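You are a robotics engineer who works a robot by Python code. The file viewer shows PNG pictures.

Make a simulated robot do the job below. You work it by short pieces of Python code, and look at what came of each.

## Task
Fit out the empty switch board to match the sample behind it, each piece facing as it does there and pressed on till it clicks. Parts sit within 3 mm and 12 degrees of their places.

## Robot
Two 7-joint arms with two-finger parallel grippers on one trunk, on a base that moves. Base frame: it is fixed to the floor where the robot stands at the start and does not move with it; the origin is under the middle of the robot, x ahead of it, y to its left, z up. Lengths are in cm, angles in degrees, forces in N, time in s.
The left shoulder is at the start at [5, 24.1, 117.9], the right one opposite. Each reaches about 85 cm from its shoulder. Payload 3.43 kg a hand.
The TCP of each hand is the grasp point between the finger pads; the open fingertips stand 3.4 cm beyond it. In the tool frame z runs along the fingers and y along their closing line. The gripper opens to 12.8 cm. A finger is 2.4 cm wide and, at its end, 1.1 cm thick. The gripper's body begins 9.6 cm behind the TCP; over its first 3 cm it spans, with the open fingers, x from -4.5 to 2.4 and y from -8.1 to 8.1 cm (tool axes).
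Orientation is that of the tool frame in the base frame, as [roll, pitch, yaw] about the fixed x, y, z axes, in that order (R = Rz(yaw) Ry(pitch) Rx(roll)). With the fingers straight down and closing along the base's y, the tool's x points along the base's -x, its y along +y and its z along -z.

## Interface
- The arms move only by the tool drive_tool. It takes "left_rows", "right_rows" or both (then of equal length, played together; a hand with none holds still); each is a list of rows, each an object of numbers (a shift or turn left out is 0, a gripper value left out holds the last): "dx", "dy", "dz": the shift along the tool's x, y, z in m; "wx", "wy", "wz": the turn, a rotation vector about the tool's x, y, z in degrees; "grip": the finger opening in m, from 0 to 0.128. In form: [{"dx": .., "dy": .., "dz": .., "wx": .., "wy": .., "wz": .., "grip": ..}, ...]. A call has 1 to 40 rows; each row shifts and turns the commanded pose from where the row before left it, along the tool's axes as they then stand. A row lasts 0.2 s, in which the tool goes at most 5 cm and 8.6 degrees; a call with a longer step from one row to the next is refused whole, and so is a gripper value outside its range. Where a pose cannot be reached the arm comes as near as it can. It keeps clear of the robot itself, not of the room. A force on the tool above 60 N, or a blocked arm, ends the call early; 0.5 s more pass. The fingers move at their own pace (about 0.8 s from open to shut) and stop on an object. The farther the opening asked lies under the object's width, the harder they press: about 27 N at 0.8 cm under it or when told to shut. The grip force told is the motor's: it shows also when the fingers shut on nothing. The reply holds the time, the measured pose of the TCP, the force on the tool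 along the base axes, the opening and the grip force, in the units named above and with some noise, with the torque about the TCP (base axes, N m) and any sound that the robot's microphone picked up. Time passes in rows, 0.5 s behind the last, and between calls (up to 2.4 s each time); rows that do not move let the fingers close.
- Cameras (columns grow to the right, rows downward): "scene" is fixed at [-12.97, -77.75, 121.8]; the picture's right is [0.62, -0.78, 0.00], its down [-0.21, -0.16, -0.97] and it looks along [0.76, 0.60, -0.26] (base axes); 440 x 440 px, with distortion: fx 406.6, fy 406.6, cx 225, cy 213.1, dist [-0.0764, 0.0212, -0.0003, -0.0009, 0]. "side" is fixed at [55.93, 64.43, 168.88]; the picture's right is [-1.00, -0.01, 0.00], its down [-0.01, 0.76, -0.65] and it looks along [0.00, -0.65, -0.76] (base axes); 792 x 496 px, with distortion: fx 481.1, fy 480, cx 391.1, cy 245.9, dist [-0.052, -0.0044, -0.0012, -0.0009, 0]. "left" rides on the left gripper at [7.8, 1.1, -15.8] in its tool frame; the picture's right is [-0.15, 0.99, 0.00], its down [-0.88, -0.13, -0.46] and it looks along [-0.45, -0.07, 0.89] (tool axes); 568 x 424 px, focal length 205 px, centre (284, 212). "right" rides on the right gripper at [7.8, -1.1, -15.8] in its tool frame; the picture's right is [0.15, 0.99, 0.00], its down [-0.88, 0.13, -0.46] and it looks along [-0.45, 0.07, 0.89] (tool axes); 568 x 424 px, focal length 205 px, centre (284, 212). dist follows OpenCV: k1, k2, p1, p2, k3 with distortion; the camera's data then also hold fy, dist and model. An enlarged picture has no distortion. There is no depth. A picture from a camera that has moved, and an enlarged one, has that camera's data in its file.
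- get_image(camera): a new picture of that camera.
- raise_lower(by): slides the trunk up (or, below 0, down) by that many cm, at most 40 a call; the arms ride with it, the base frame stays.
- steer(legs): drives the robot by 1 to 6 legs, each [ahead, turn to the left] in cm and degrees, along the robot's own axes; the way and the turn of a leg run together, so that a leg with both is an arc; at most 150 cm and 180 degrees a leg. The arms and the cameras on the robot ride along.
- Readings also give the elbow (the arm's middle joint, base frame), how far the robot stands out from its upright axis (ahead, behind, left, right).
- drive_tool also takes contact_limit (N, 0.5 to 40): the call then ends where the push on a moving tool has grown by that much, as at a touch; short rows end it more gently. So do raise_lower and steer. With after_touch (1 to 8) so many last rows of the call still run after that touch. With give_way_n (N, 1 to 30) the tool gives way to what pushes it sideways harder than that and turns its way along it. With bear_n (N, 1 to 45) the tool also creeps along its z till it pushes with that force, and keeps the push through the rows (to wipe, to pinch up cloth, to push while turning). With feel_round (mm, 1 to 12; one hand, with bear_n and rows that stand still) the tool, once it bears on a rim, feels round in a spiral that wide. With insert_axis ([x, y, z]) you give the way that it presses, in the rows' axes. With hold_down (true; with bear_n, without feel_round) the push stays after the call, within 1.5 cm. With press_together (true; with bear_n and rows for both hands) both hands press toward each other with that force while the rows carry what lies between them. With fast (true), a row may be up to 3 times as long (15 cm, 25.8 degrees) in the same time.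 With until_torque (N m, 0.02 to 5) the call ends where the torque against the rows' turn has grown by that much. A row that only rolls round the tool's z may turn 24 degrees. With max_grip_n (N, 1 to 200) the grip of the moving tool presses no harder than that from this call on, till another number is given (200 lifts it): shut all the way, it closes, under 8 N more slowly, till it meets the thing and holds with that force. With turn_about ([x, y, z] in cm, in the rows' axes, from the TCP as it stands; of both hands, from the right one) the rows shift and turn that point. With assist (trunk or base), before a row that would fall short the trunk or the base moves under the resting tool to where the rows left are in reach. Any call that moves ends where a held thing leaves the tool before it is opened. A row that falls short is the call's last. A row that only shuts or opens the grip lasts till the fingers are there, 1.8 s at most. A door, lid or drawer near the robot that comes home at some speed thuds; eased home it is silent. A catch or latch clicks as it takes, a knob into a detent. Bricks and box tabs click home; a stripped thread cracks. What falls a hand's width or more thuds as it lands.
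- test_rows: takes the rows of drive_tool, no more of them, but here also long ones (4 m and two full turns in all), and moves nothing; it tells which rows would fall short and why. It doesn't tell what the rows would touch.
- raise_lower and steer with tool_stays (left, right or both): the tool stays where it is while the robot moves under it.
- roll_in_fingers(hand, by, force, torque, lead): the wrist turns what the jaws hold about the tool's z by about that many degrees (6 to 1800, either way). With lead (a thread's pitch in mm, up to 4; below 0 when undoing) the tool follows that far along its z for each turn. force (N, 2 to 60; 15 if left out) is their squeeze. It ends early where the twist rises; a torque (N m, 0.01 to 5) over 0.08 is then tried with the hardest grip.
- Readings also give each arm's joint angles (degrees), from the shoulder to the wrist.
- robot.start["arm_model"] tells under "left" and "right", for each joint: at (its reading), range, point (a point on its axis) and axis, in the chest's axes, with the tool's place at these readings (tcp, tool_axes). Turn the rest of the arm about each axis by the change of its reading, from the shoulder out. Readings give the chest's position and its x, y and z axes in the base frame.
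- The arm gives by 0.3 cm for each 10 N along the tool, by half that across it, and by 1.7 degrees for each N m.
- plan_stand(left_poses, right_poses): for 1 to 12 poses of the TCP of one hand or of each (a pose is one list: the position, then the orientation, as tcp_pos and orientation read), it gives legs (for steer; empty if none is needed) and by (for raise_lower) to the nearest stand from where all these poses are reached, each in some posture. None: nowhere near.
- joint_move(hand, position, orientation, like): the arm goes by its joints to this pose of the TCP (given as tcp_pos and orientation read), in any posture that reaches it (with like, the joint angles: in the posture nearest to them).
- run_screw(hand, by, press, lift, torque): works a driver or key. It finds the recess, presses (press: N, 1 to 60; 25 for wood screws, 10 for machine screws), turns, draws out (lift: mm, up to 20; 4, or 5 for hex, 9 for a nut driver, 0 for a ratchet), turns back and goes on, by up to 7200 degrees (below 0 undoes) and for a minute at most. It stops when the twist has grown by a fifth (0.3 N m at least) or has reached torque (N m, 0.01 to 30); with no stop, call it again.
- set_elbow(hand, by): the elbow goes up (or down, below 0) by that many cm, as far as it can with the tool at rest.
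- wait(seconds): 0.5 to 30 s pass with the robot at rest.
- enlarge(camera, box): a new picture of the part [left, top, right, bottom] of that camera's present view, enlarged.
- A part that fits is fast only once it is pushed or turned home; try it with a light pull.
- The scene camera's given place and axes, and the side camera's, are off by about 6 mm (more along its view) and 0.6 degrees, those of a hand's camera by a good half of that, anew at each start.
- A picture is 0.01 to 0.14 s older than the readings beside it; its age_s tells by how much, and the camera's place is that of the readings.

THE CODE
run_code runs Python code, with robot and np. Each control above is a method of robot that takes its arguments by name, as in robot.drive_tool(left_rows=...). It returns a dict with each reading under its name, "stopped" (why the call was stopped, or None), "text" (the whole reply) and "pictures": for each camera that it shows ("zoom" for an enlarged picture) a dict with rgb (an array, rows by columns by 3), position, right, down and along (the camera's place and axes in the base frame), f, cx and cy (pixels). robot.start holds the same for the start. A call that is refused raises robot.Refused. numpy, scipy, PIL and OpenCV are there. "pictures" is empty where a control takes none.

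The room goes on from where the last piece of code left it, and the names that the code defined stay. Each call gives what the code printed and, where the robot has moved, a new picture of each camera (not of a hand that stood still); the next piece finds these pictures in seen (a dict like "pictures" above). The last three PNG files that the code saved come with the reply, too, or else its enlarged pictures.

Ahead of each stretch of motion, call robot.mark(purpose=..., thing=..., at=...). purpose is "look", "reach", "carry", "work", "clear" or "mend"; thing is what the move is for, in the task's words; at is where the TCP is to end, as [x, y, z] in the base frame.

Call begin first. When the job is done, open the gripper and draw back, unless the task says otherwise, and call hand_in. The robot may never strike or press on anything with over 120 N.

Request:
begin()

```text
The code runs in /workdir/runs/start0.
t: 0.0
left_tcp_pos: [37.22, 0.27, 116.51]
left_orientation: [180.0, 0.0, 180.0]
left_contact_force: [-0.3, 0.5, 0.7]
left_wrist_torque: [-0.01, -0.01, 0.03]
left_grip_width: 12.81
left_grip_force: 0.0
left_joint angles: [124.2, 12.8, -89.6, 90.2, 123.6, -97.4, 79.8]
left_elbow: [30.22, 29.11, 135.13]
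right_tcp_pos: [28.59, -33.49, 114.99]
right_orientation: [-179.9, 0.0, 180.0]
right_contact_force: [1.1, -0.7, 0.0]
right_wrist_torque: [-0.01, 0.02, 0.04]
right_grip_width: 12.79
right_grip_force: 0.1
right_joint angles: [0.5, 111.7, 33.4, 122.9, -52.5, 103.6, -136.0]
right_elbow: [6.59, -52.44, 130.51]
trunk travel left (down, up): [-35.0, 5.1]
robot x, y, heading: [0.06, 0.35, 0.2]
stands out: [41.7, 28.0, 34.3, 59.7]
chest position: [0.06, -0.02, 117.97]
chest axes: [[1.0, 0.0, 0.0], [0.0, 1.0, 0.0], [0.0, 0.0, 1.0]]
at 0 s; pictures: scene, right, left, side
```

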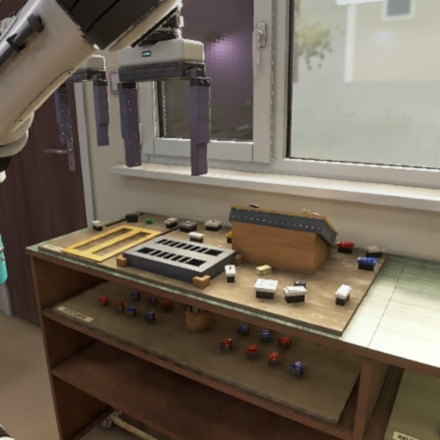

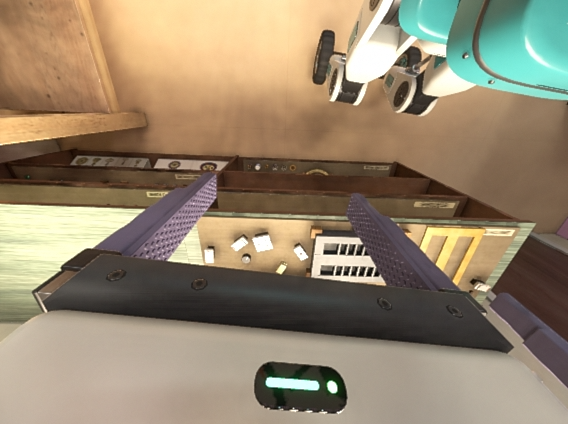

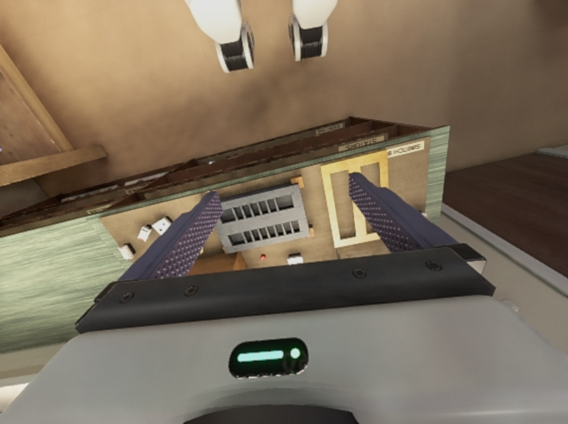

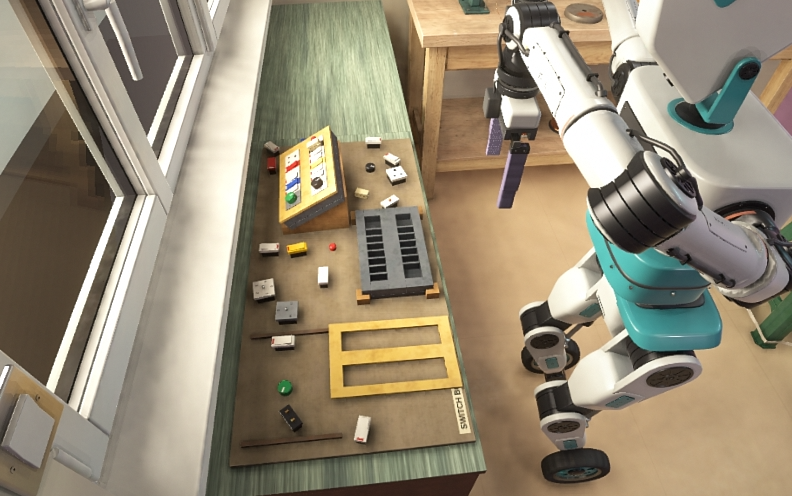

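```python
import os
from PIL import Image
print(robot.start.keys())
print(robot.start['arm_model'])
def sv(p,name):
    Image.fromarray(np.array(p['rgb']).astype(np.uint8)).save(name)
r=robot.enlarge(camera='side',box=[250,115,370,245]); z1=r['pictures']['zoom']; print(r['text'], z1['rgb'].shape, {k:v for k,v in z1.items() if k!='rgb'})
r=robot.enlarge(camera='side',box=[340,125,450,315]); z2=r['pictures']['zoom']
r=robot.enlarge(camera='side',box=[235,230,475,470]); z3=r['pictures']['zoom']
```

```text
dict_keys(['stopped', 'text', 't', 'left_tcp_pos', 'left_orientation', 'left_contact_force', 'left_wrist_torque', 'left_grip_width', 'left_grip_force', 'left_joint angles', 'left_elbow', 'right_tcp_pos', 'right_orientation', 'right_contact_force', 'right_wrist_torque', 'right_grip_width', 'right_grip_force', 'right_joint angles', 'right_elbow', 'trunk travel left (down, up)', 'robot x, y, heading', 'stands out', 'chest position', 'chest axes', 'pictures', 'arm_model'])
{'left': {'at': [124.22, 12.78, -89.6, 90.23, 123.6, -97.38, 79.79], 'range': [[-66.0, 170.0], [-23.0, 147.0], [-147.0, 147.0], [2.0, 144.0], [-164.0, 164.0], [-115.0, 115.0], [-172.0, 172.0]], 'point': [[5.0, 17.68, 0.0], [5.0, 24.12, 0.0], [12.5, 26.17, 5.1], [30.36, 29.02, 17.26], [33.66, 20.08, 19.59], [37.24, 0.17, 22.2], [37.24, 0.17, 16.7]], 'axis': [[0.0, -1.0, 0.0], [-0.5624, 0.0, 0.8269], [-0.8064, -0.2212, -0.5485], [0.5637, -0.0068, -0.826], [-0.1756, 0.9761, -0.1279], [-0.9842, -0.1771, -0.0003], [-0.0002, -0.0005, 1.0]], 'slides': [False, False, False, False, False, False, False], 'tcp': [37.24, 0.18, -1.4], 'tool_axes': [[-1.0, 0.0001, -0.0002], [0.0001, 1.0, 0.0005], [0.0002, 0.0005, -1.0]]}, 'right': {'at': [0.53, 111.68, 33.36, 122.88, -52.51, 103.63, -136.01], 'range': [[-66.0, 170.0], [-23.0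, 147.0], [-147.0, 147.0], [2.0, 144.0], [-164.0, 164.0], [-115.0, 115.0], [-172.0, 172.0]], 'point': [[5.0, -17.67, 0.0], [5.0, -24.11, 0.0], [4.97, -32.76, 3.44], [6.56, -52.52, 12.49], [14.17, -47.38, 15.93], [28.43, -33.61, 20.72], [28.43, -33.61, 15.22]], 'axis': [[0.0, -1.0, 0.0], [-1.0, 0.0, -0.0092], [-0.0034, -0.9293, 0.3694], [-0.557, 0.3085, 0.7711], [0.6993, 0.675, 0.235], [-0.6945, 0.7195, -0.0002], [-0.0003, -0.0005, -1.0]], 'slides': [False, False, False, False, False, False, False], 'tcp': [28.43, -33.62, -2.88], 'tool_axes': [[-1.0, 0.0002, 0.0003], [0.0002, 1.0, -0.0005], [-0.0003, -0.0005, -1.0]]}}
3.80 times; it has an f, cx and cy of its own (498, 792, 3) {'position': array([ 55.93,  64.43, 168.88]), 'right': array([-1.    , -0.0067,  0.    ]), 'down': array([-0.005 ,  0.7564, -0.6541]), 'along': array([ 0.0044, -0.6541, -0.7564]), 'f': 1827.0, 'cx': 705.8, 'cy': 501.4, 'age_s': 0.04}
at 0 s; pictures: 002_zoom.png, 003_zoom.png, 004_zoom.png
```

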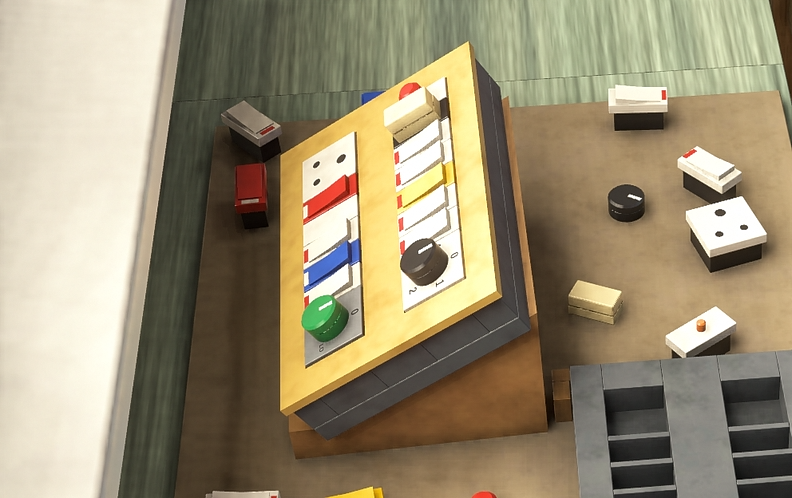

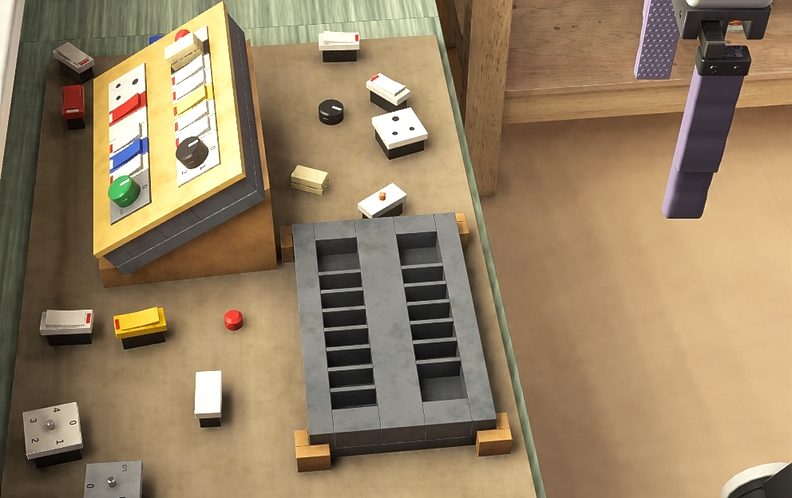

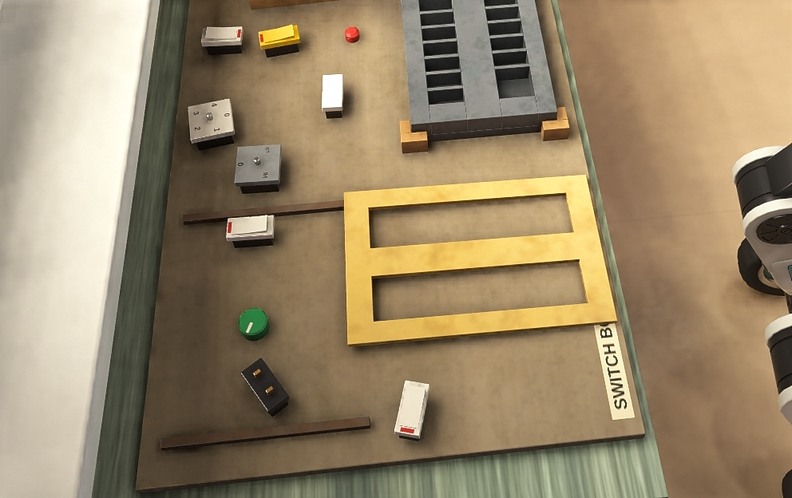

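```python
Z={}
def zoom(cam,box,name=None):
    r=robot.enlarge(camera=cam,box=box); z=r['pictures']['zoom']
    if name: Z[name]=z
    return z
zoom('side',[270,125,345,185],'s_top')
zoom('side',[270,170,345,230],'s_bot')
zoom('scene',[215,190,395,310],'sc_r')
```

```text
at 0 s; pictures: 005_zoom.png, 006_zoom.png, 007_zoom.png
```

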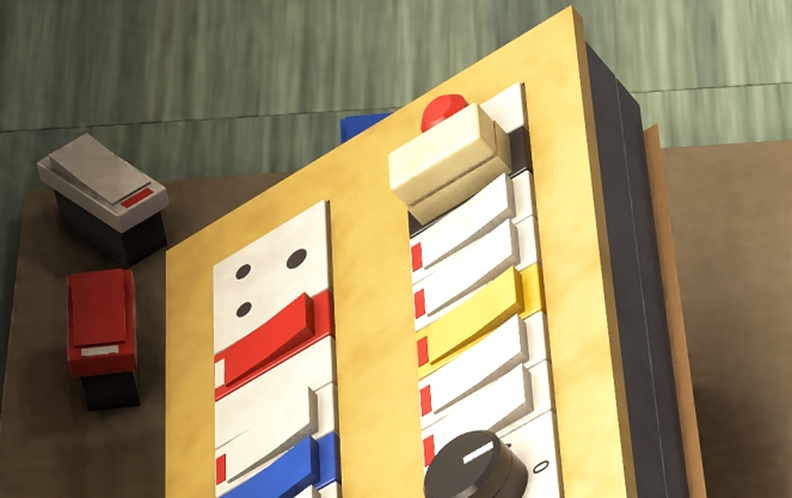

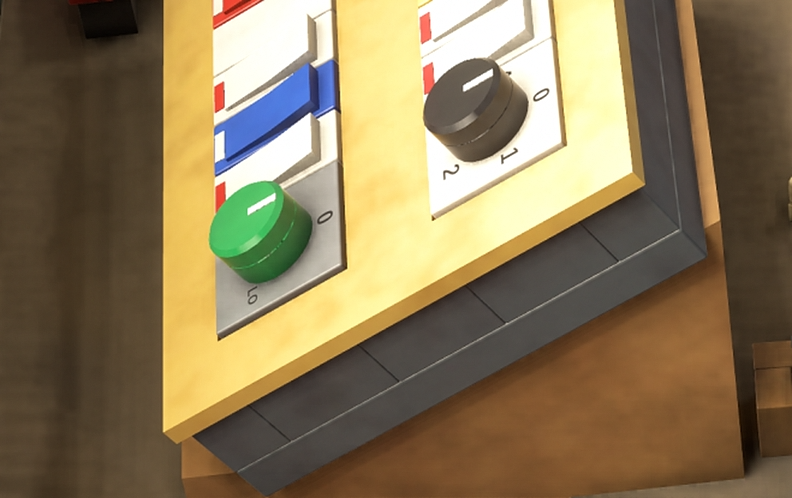

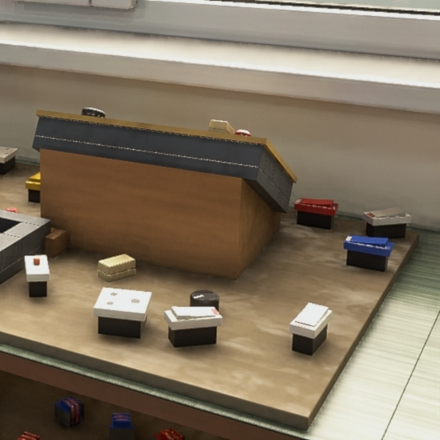

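```python
zoom('scene',[60,190,240,300],'sc_l')
zoom('side',[345,130,425,215],'s_r')
zoom('side',[245,235,345,330],'s_l')
```

```text
at 0 s; pictures: 008_zoom.png, 009_zoom.png, 010_zoom.png
```

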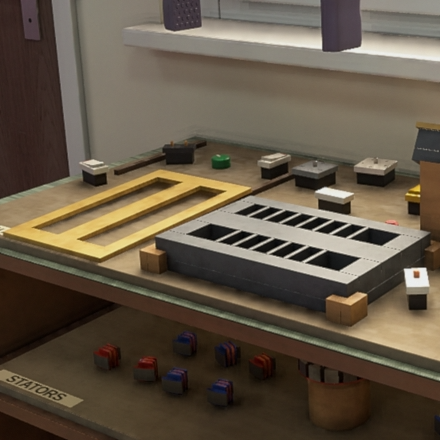

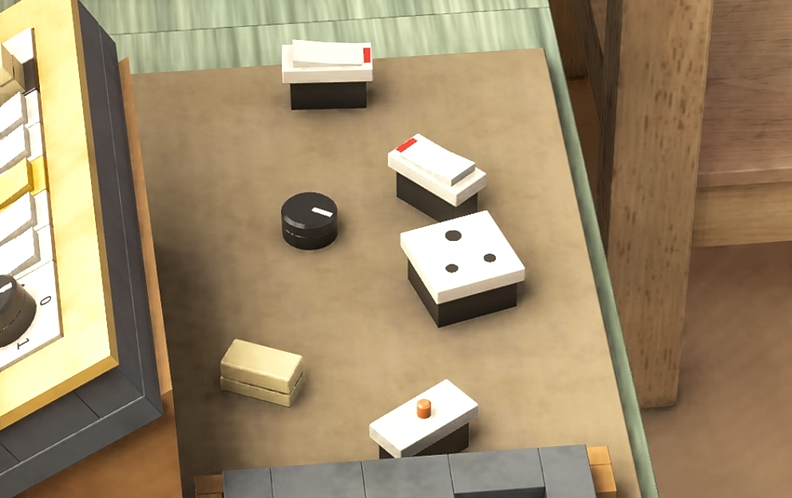

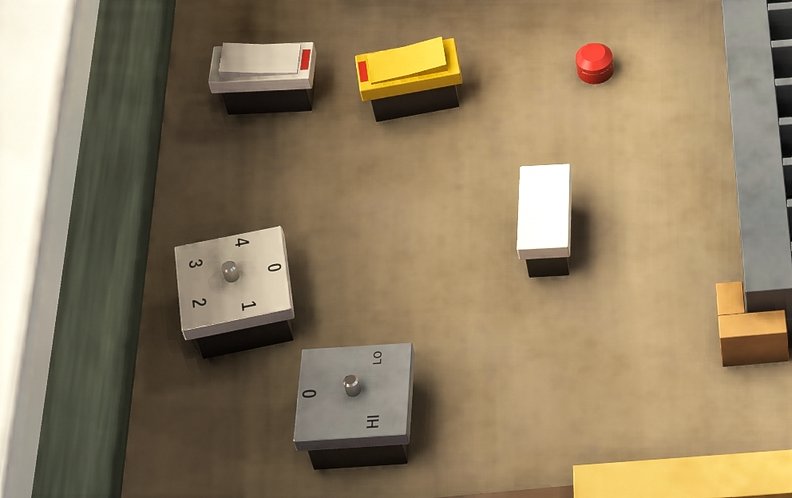

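```python
import cv2
from scipy.spatial.transform import Rotation as Rot
def ray(p,u,v):
    if 'dist' in p and p.get('dist') is not None and np.any(np.array(p['dist'])!=0):
        K=np.array([[p['f'],0,p['cx']],[0,p.get('fy',p['f']),p['cy']],[0,0,1]])
        x,y=cv2.undistortPoints(np.array([[[u,v]]],float),K,np.array(p['dist'],float))[0,0]
    else:
        x=(u-p['cx'])/p['f']; y=(v-p['cy'])/p['f']
    d=np.array(p['right'])*x+np.array(p['down'])*y+np.array(p['along'])
    return np.array(p['position'],float), d/np.linalg.norm(d)
def onz(p,u,v,z):
    o,d=ray(p,u,v); return o+d*(z-o[2])/d[2]
def proj(p,X):
    X=np.asarray(X,float)-np.array(p['position'])
    x=X@np.array(p['right']); y=X@np.array(p['down']); z=X@np.array(p['along'])
    return np.stack([p['cx']+p['f']*x/z,p['cy']+p['f']*y/z],-1)
def tri(obs):
    A=np.zeros((3,3));b=np.zeros(3)
    for p,u,v in obs:
        o,d=ray(p,u,v); M=np.eye(3)-np.outer(d,d); A+=M; b+=M@o
    X=np.linalg.solve(A,b)
    res=[np.linalg.norm(np.cross(X-ray(p,u,v)[0],ray(p,u,v)[1])) for p,u,v in obs]
    return X.round(2),np.round(res,2)
zoom('left',[205,165,325,270],'l_b')
zoom('right',[295,215,405,295],'r_b')
zoom('side',[345,200,445,310],'s_b')
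for k in Z: print(k,{a:b for a,b in Z[k].items() if a!='rgb'},Z[k]['rgb'].shape)
```

```text
s_top {'position': array([ 55.93,  64.43, 168.88]), 'right': array([-1.    , -0.0067,  0.    ]), 'down': array([-0.005 ,  0.7564, -0.6541]), 'along': array([ 0.0044, -0.6541, -0.7564]), 'f': 3943.2, 'cx': 1083.7, 'cy': 998.4, 'age_s': 0.04} (498, 792, 3)
s_bot {'position': array([ 55.93,  64.43, 168.88]), 'right': array([-1.    , -0.0067,  0.    ]), 'down': array([-0.005 ,  0.7564, -0.6541]), 'along': array([ 0.0044, -0.6541, -0.7564]), 'f': 3966.0, 'cx': 1087.0, 'cy': 629.3, 'age_s': 0.04} (498, 792, 3)
sc_r {'position': array([-12.97, -77.75, 121.8 ]), 'right': array([ 0.6205, -0.7842,  0.    ]), 'down': array([-0.2054, -0.1625, -0.9651]), 'along': array([ 0.7568,  0.5989, -0.2619]), 'f': 976.1, 'cx': 24.0, 'cy': 129.5, 'age_s': 0.039} (440, 440, 3)
sc_l {'position': array([-12.97, -77.75, 121.8 ]), 'right': array([ 0.6205, -0.7842,  0.    ]), 'down': array([-0.2054, -0.1625, -0.9651]), 'along': array([ 0.7568,  0.5989, -0.2619]), 'f': 980.3, 'cx': 403.6, 'cy': 141.6, 'age_s': 0.039} (440, 440, 3)
s_r {'position': array([ 55.93,  64.43, 168.88]), 'right': array([-1.    , -0.0067,  0.    ]), 'down': array([-0.005 ,  0.7564, -0.6541]), 'along': array([ 0.0044, -0.6541, -0.7564]), 'f': 2802.2, 'cx': 431.3, 'cy': 678.4, 'age_s': 0.04} (498, 792, 3)
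s_l {'position': array([ 55.93,  64.43, 168.88]), 'right': array([-1.    , -0.0067,  0.    ]), 'down': array([-0.005 ,  0.7564, -0.6541]), 'along': array([ 0.0044, -0.6541, -0.7564]), 'f': 2500.5, 'cx': 897.8, 'cy': 56.7, 'age_s': 0.04} (498, 792, 3)
l_b {'position': array([ 29.36,   1.37, 132.4 ]), 'right': array([0.1474, 0.9891, 0.0017]), 'down': array([ 0.88  , -0.1319,  0.4562]), 'along': array([ 0.4514, -0.0658, -0.8899]), 'f': 828.4, 'cx': 360.7, 'cy': 189.8, 'age_s': 0.037} (424, 568, 3)
r_b {'position': array([ 20.58, -34.81, 130.76]), 'right': array([-0.1446,  0.9895, -0.0012]), 'down': array([0.8815, 0.1293, 0.4542]), 'along': array([ 0.4497,  0.0646, -0.8909]), 'f': 1059.4, 'cx': -56.8, 'cy': -10.0, 'age_s': 0.04} (424, 568, 3)
s_b {'position': array([ 55.93,  64.43, 168.88]), 'right': array([-1.    , -0.0067,  0.    ]), 'down': array([-0.005 ,  0.7564, -0.6541]), 'along': array([ 0.0044, -0.6541, -0.7564]), 'f': 2171.5, 'cx': 378.1, 'cy': 207.6, 'age_s': 0.04} (498, 792, 3)
at 0 s; pictures: 011_zoom.png, 012_zoom.png, 013_zoom.png
```

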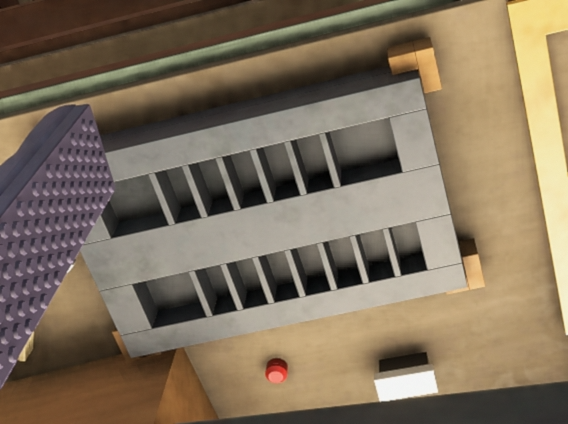

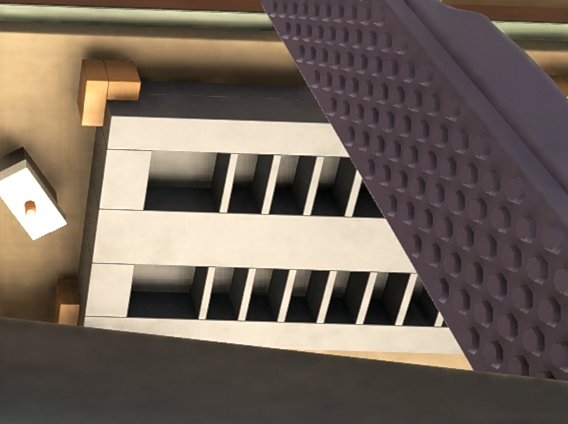

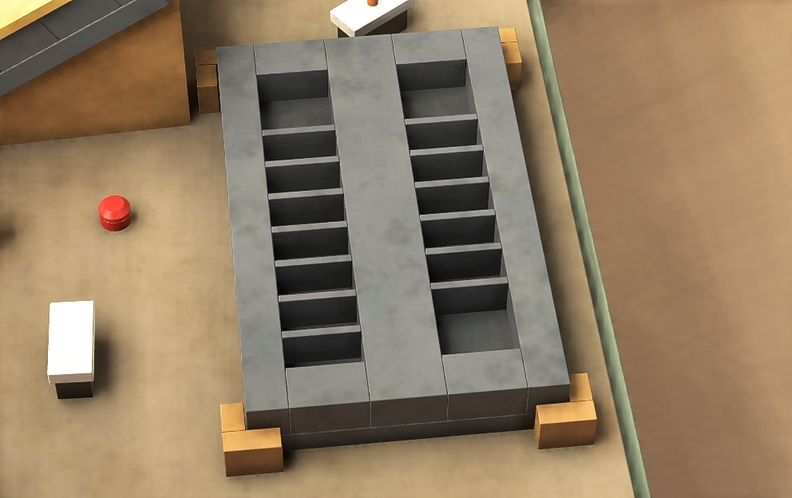

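```python
print('near y+',tri([(Z['s_b'],570,385),(Z['l_b'],418,76),(Z['sc_l'],156,236)]))
print('far y+',tri([(Z['s_b'],246,411),(Z['l_b'],467,289),(Z['sc_l'],246,196)]))
print('far y-',tri([(Z['s_b'],217,47),(Z['l_b'],131,357),(Z['sc_l'],430,232)]))
print('near y-',tri([(Z['s_b'],498,27),(Z['r_b'],111,116),(Z['sc_l'],358,290)]))
print('lens top',tri([(Z['s_b'],114,206),(Z['l_b'],277,374)]))
print('ind top',tri([(Z['s_r'],424,402),(Z['r_b'],30,210),(Z['sc_r'],37,259)]))
zoom('scene',[110,225,245,300],'sc_b')
zoom('left',[315,135,435,255],'l_f')
zoom('right',[195,215,315,285],'r_r')
```

```text
near y+ (array([46.8 ,  2.68, 84.92]), array([0.43, 0.51, 0.33]))
far y+ (array([62.07,  4.55, 85.17]), array([0.53, 0.62, 0.63]))
far y- (array([ 64.79, -19.91,  85.22]), array([0.61, 0.74, 0.45]))
near y- (array([ 50.07, -21.92,  84.57]), array([0.24, 0.23, 0.45]))
lens top (array([ 70.5 , -11.36,  81.17]), array([0.07, 0.07]))
ind top (array([ 56.71, -24.46,  84.71]), array([0.22, 0.39, 0.36]))
at 0 s; pictures: 014_zoom.png, 015_zoom.png, 016_zoom.png
```

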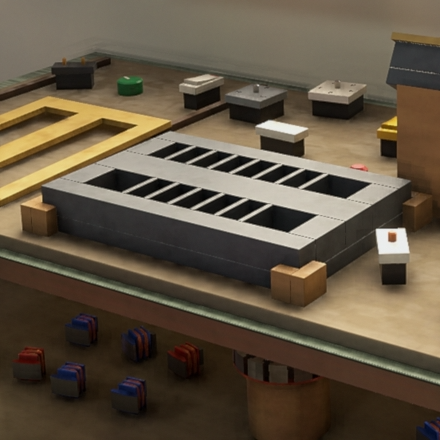

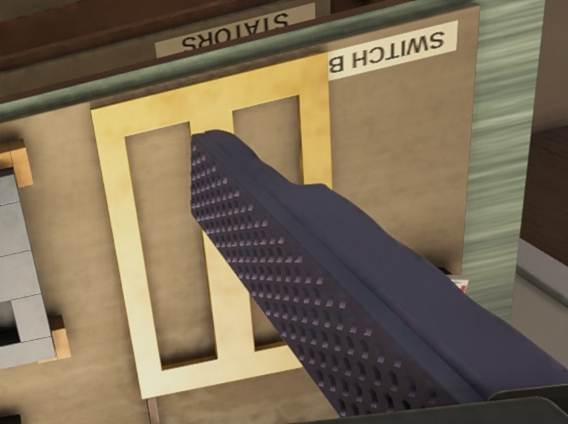

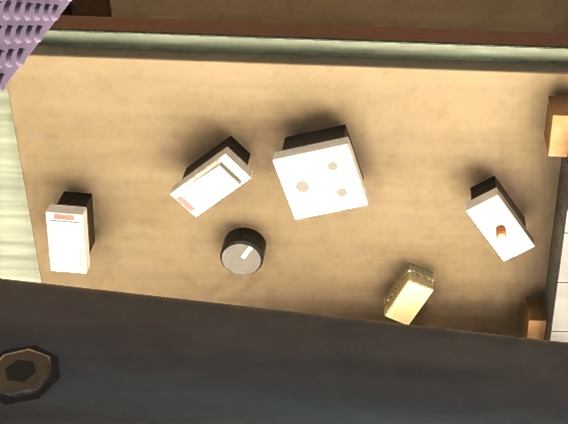

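```python
S0=robot.start['pictures']
print({k:{a:b for a,b in v.items() if a!='rgb'} for k,v in S0.items()})
sd=S0['side']
pts=dict(w1=(373,141),w2=(392,158),sock=(396,173),kblack=(370,166),fuse=(361,191),ind=(390,201),w3=(271,146),red=(271,162),w4=(269,246),yel=(297,246),lens=(332,245),blank=(323,274),reg=(263,288),dim=(286,310),w5=(283,340),kgreen=(284,385),fh=(290,414),w6=(363,427))
for k,(u,v) in pts.items(): print(k,onz(sd,u,v,84.0).round(1))
for k,(u,v) in dict(f1=(329,324),f2=(449,316),f3=(463,387),f4=(331,396),mat1=(230,464),mat2=(475,440),bench=(485,471),bench2=(421,180)).items(): print(k,onz(sd,u,v,82).round(1))
print('wheel',onz(sd,542,468,8),onz(sd,520,355,8))
print('sample',tri([(Z['s_top'],572,6),(Z['sc_r'],266,139)]),tri([(Z['s_bot'],644,176),(Z['sc_r'],37,111)]))
zoom('side',[470,90,560,220],'s_g')
zoom('scene',[40,30,220,190],'sc_g')
zoom('scene',[90,140,440,340],'sc_all')
```

```text
{'scene': {'position': array([-12.97, -77.75, 121.8 ]), 'right': array([ 0.6205, -0.7842,  0.    ]), 'down': array([-0.2054, -0.1625, -0.9651]), 'along': array([ 0.7568,  0.5989, -0.2619]), 'f': 406.6, 'cx': 225.0, 'cy': 213.1, 'fy': 406.6, 'dist': array([-0.0764,  0.0212, -0.0003, -0.0009,  0.    ]), 'model': 'radial', 'age_s': 0.039}, 'right': {'position': array([ 20.58, -34.81, 130.76]), 'right': array([-0.1446,  0.9895, -0.0012]), 'down': array([0.8815, 0.1293, 0.4542]), 'along': array([ 0.4497,  0.0646, -0.8909]), 'f': 205.2, 'cx': 284.0, 'cy': 212.0, 'age_s': 0.04}, 'left': {'position': array([ 29.36,   1.37, 132.4 ]), 'right': array([0.1474, 0.9891, 0.0017]), 'down': array([ 0.88  , -0.1319,  0.4562]), 'along': array([ 0.4514, -0.0658, -0.8899]), 'f': 205.2, 'cx': 284.0, 'cy': 212.0, 'age_s': 0.037}, 'side': {'position': array([ 55.93,  64.43, 168.88]), 'right': array([-1.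    , -0.0067,  0.    ]), 'down': array([-0.005 ,  0.7564, -0.6541]), 'along': array([ 0.0044, -0.6541, -0.7564]), 'f': 481.1, 'cx': 391.1, 'cy': 245.9, 'fy': 480.0, 'dist': array([-0.052 , -0.0044, -0.0012, -0.0009,  0.    ]), 'model': 'radial', 'age_s': 0.04}}
w1 [ 61.9 -49.   84. ]
w2 [ 56.4 -41.3  84. ]
sock [ 55.3 -34.9  84. ]
kblack [ 62.4 -37.8  84. ]
fuse [ 64.3 -27.8  84. ]
ind [ 56.8 -24.1  84. ]
w3 [ 91.  -46.6  84. ]
red [ 89.8 -39.4  84. ]
w4 [85.  -8.7 84. ]
yel [78.4 -8.8 84. ]
lens [70.2 -9.2 84. ]
blank [71.5 -0.6 84. ]
reg [84.2  3.4 84. ]
dim [78.3  9.  84. ]
w5 [77.9 16.2 84. ]
kgreen [76.3 25.8 84. ]
fh [74.4 31.3 84. ]
w6 [61.1 33.6 84. ]
f1 [69.3 11.1 82. ]
f2 [44.  9. 82.]
f3 [42.4 25.  82. ]
f4 [67.5 27.  82. ]
mat1 [84.  39.7 82. ]
mat2 [41.1 35.1 82. ]
bench [39.9 40.5 82. ]
bench2 [ 48.5 -34.4  82. ]
wheel [ 7.89896217 19.25065145  8.        ] [  8.56181662 -21.22747926   8.        ]
sample (array([ 72.7 , -39.65,  96.06]), array([0.18, 0.18])) (array([ 68.51, -14.95,  95.88]), array([0.13, 0.13]))
at 0 s; pictures: 017_zoom.png, 018_zoom.png, 019_zoom.png
```

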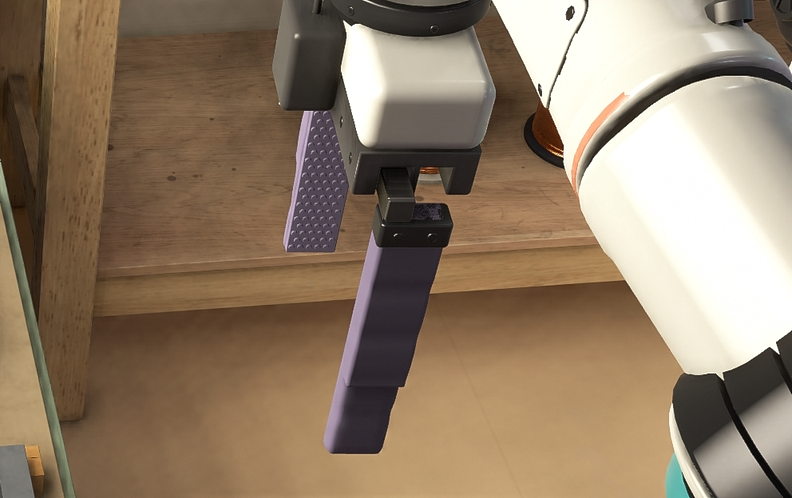

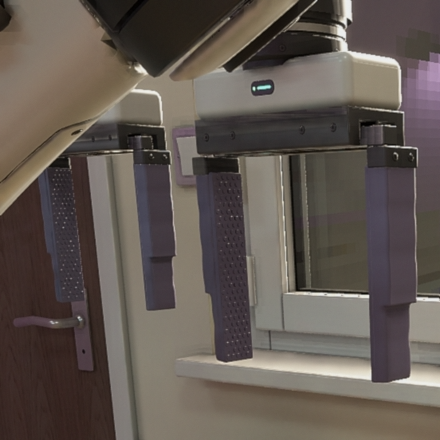

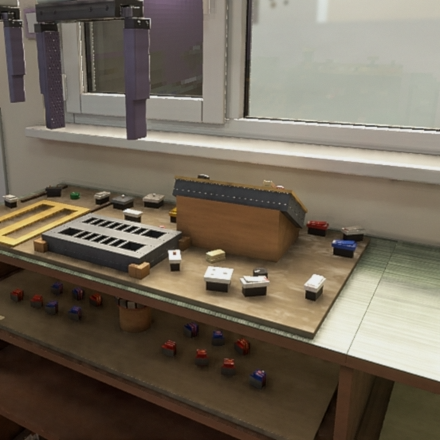

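```python
zoom('side',[100,0,400,496],'s_sill')
zoom('side',[480,200,792,496],'s_legs')
zoom('scene',[0,150,140,330],'sc_legs')
```

```text
at 0 s; pictures: 020_zoom.png, 021_zoom.png, 022_zoom.png
```

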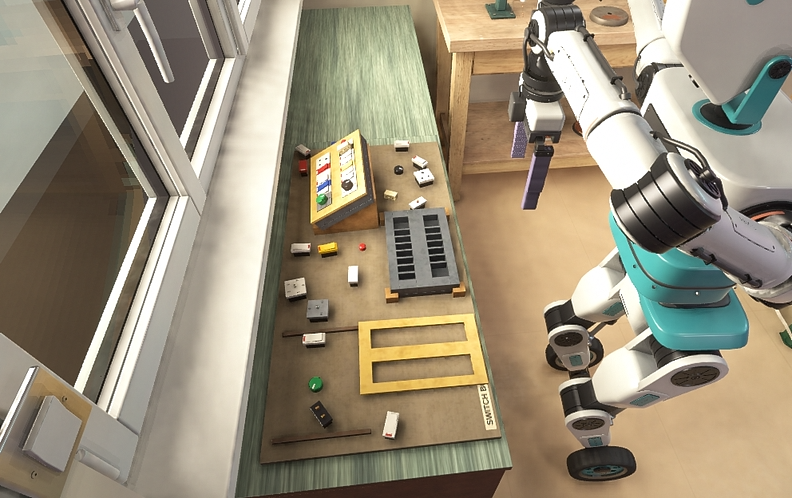

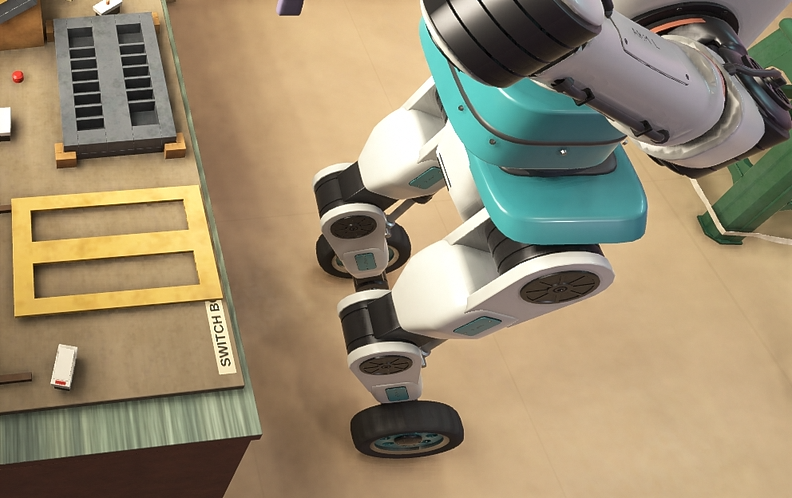

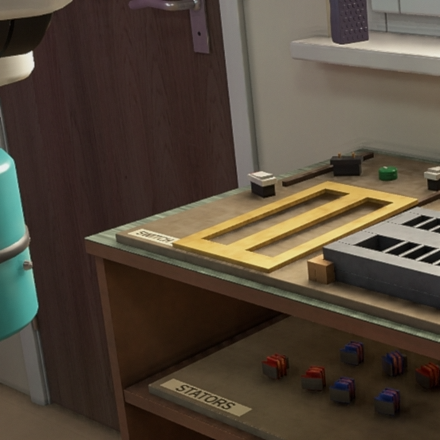

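```python
def ony(p,u,v,y):
    o,d=ray(p,u,v); return o+d*(y-o[1])/d[1]
for y in (10,14,18): print('knee L',ony(Z['s_legs'],337,305,y).round(1),' knee R',ony(Z['s_legs'],314,178,-y).round(1))
print('wheel',onz(Z['s_legs'],350,425,10))
for y in (0,5): print('belly',ony(Z['s_legs'],420,40,y))
# sill front-top edge: plane through the side camera and the edge line; intersect with scene rays
def plane(p,a,b):
    o,d1=ray(p,*a);o,d2=ray(p,*b);n=np.cross(d1,d2);return o,n/np.linalg.norm(n)
def hit(p,u,v,pl):
    o,d=ray(p,u,v);return o+d*((pl[0]-o)@pl[1])/(d@pl[1])
pl=plane(Z['s_sill'],(304,0),(234,496))
for u,v in [(26,128),(439,169),(26,135),(439,180)]: print('sill',hit(Z['sc_all'],u,v,pl).round(1))
pl=plane(Z['s_sill'],(408,8),(512,467))
for u,v in [(0,252),(439,392)]: print('bench edge',hit(Z['sc_all'],u,v,pl).round(1))
print('bench corner',tri([(Z['s_sill'],512,467),(Z['sc_legs'],85,238)]))
print('mat corner',tri([(Z['s_sill'],500,435),(Z['sc_legs'],117,234)]))
print('mat corner2',tri([(Z['s_r'],543,48),(Z['sc_r'],308,416)]))
print('workbench corner', [onz(Z['s_sill'],449,38,z).round(1) for z in (75,85,90)], onz(Z['s_sill'],452,200,0), onz(Z['s_sill'],462,200,0))
```

```text
knee L [17.9 10.  46.8]  knee R [ 20.1 -10.   55. ]
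knee L [20.7 14.  55.8]  knee R [ 18.1 -14.   48.9]
knee L [23.5 18.  64.8]  knee R [ 16.2 -18.   42.8]
wheel [ 8.59640027 18.49130332 10.        ]
belly [ 18.16146637   0.         101.23757926]
belly [ 21.09244058   5.         106.48687468]
sill [80.9 52.9 98.4]
sill [ 93.  -60.6  99.7]
sill [81.6 54.1 96. ]
sill [ 93.8 -60.7  97.3]
bench edge [42.7 12.1 80.1]
bench edge [ 52.2 -70.9  79.1]
bench corner (array([39.12, 39.95, 80.02]), array([0.31, 0.31]))
mat corner (array([40.8 , 34.81, 81.25]), array([0.39, 0.39]))
mat corner2 (array([ 51.16, -53.94,  81.68]), array([0.26, 0.26]))
workbench corner [array([  44.1, -136.7,   75. ]), array([  45.4, -115.3,   85. ]), array([  46. , -104.6,   90. ])] [  39.67672865 -113.68765415    0.        ] [  34.42115163 -113.72286651    0.        ]
at 0 s; pictures: none, as the robot has not moved
```

```python
zoom('side',[150,380,290,490],'s_sill2')
zoom('side',[200,30,340,160],'s_sill3')
zoom('scene',[90,140,200,240],'sc_sill')
```

```text
at 0 s; pictures: 023_zoom.png, 024_zoom.png, 025_zoom.png
```

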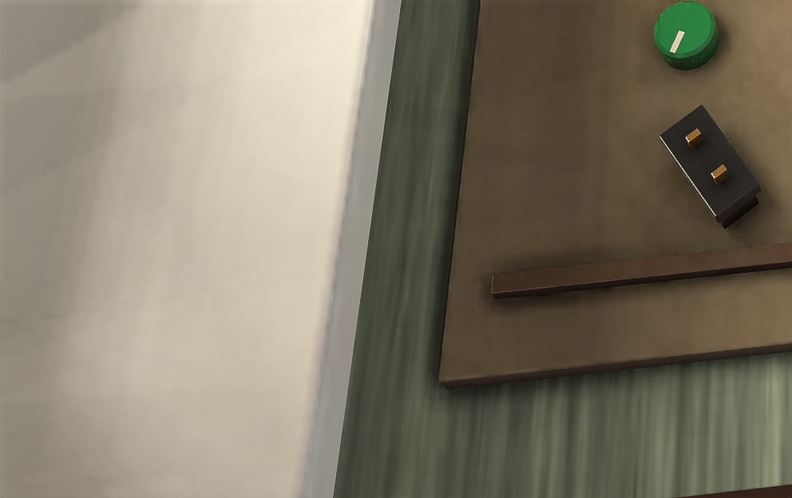

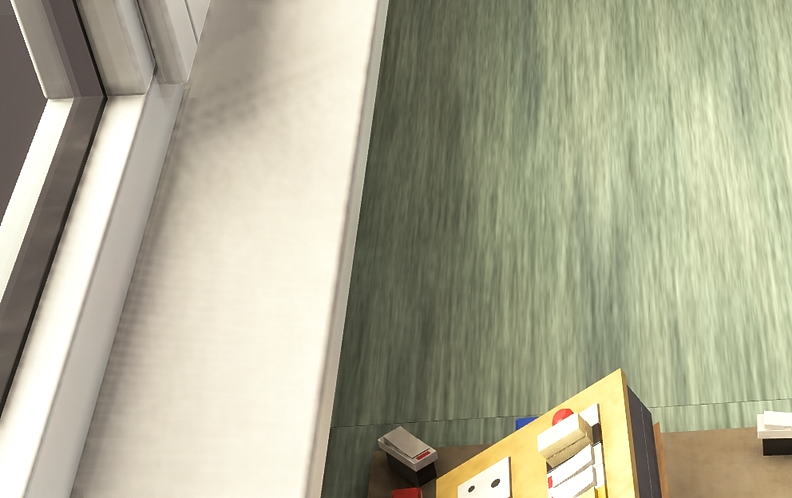

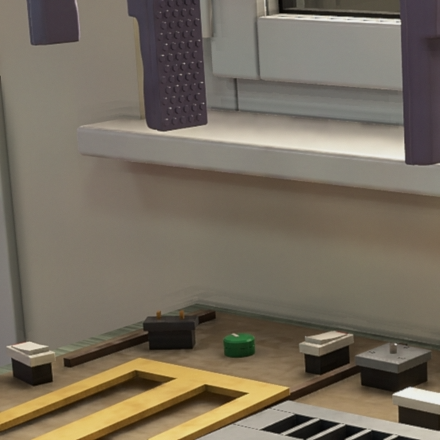

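```python
import time
r=robot.get_image(camera='left'); print(r['text']); print(r.keys())
P=[]
for i in range(6):
    r=robot.get_image(camera='left'); P.append(np.r_[r['pictures']['left']['position'],r['pictures']['left']['along']])
print(np.array(P))
zoom('left',[190,165,260,235],'l_f1')
zoom('left',[325,150,395,220],'l_f2')
zoom('side',[485,160,535,215],'s_lf')
```

```text
taken
dict_keys(['stopped', 'text', 'taken', 'pictures'])
[[ 2.936e+01  1.370e+00  1.324e+02  4.514e-01 -6.580e-02 -8.899e-01]
 [ 2.936e+01  1.370e+00  1.324e+02  4.514e-01 -6.580e-02 -8.899e-01]
 [ 2.936e+01  1.370e+00  1.324e+02  4.514e-01 -6.580e-02 -8.899e-01]
 [ 2.936e+01  1.370e+00  1.324e+02  4.514e-01 -6.580e-02 -8.899e-01]
 [ 2.936e+01  1.370e+00  1.324e+02  4.514e-01 -6.580e-02 -8.899e-01]
 [ 2.936e+01  1.370e+00  1.324e+02  4.514e-01 -6.580e-02 -8.899e-01]]
at 0 s; pictures: 033_zoom.png, 034_zoom.png, 035_zoom.png
```

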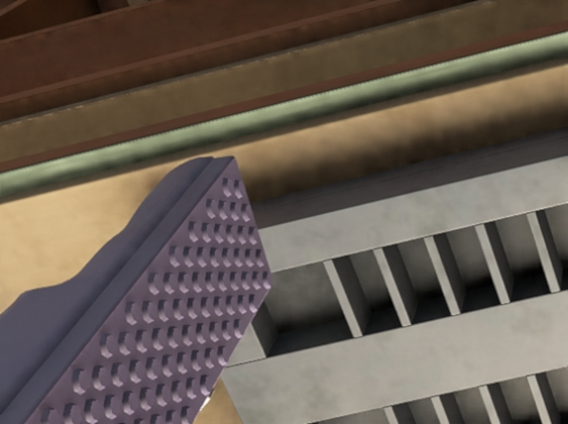

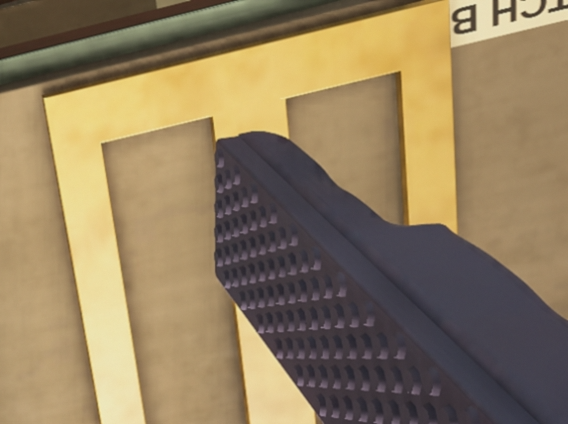

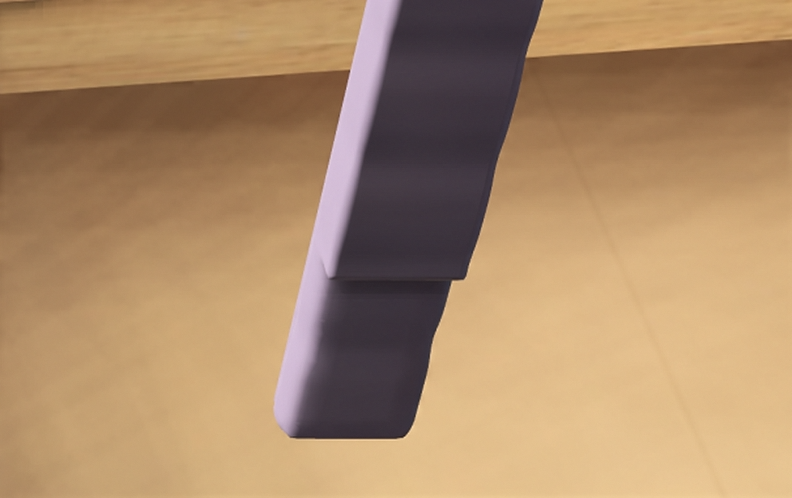

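```python
zoom('right',[175,150,245,220],'r_f1')
zoom('right',[315,165,385,235],'r_f2')
zoom('scene',[105,115,215,185],'sc_rf')
```

```text
at 0 s; pictures: 036_zoom.png, 037_zoom.png, 038_zoom.png
```

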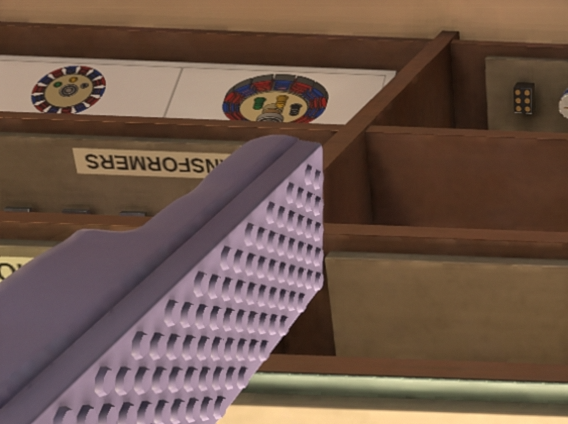

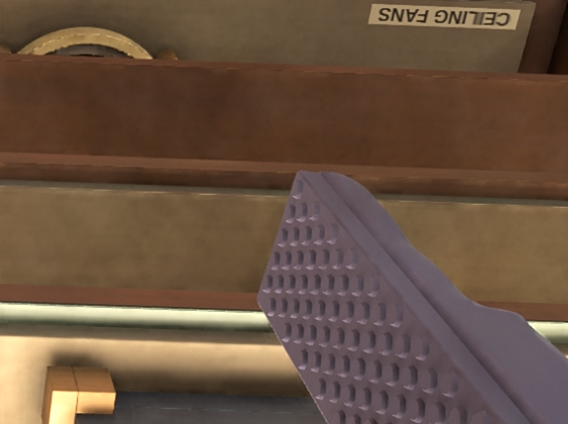

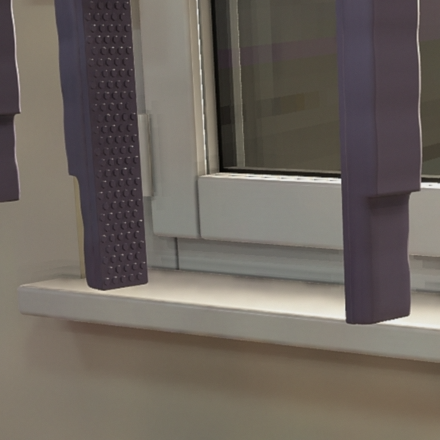

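```python
zoom('side',[470,125,520,175],'s_rf')
zoom('scene',[50,115,120,185],'sc_lf')
zoom('left',[110,205,190,275],'l_r')
```

```text
at 0 s; pictures: 039_zoom.png, 040_zoom.png, 041_zoom.png
```

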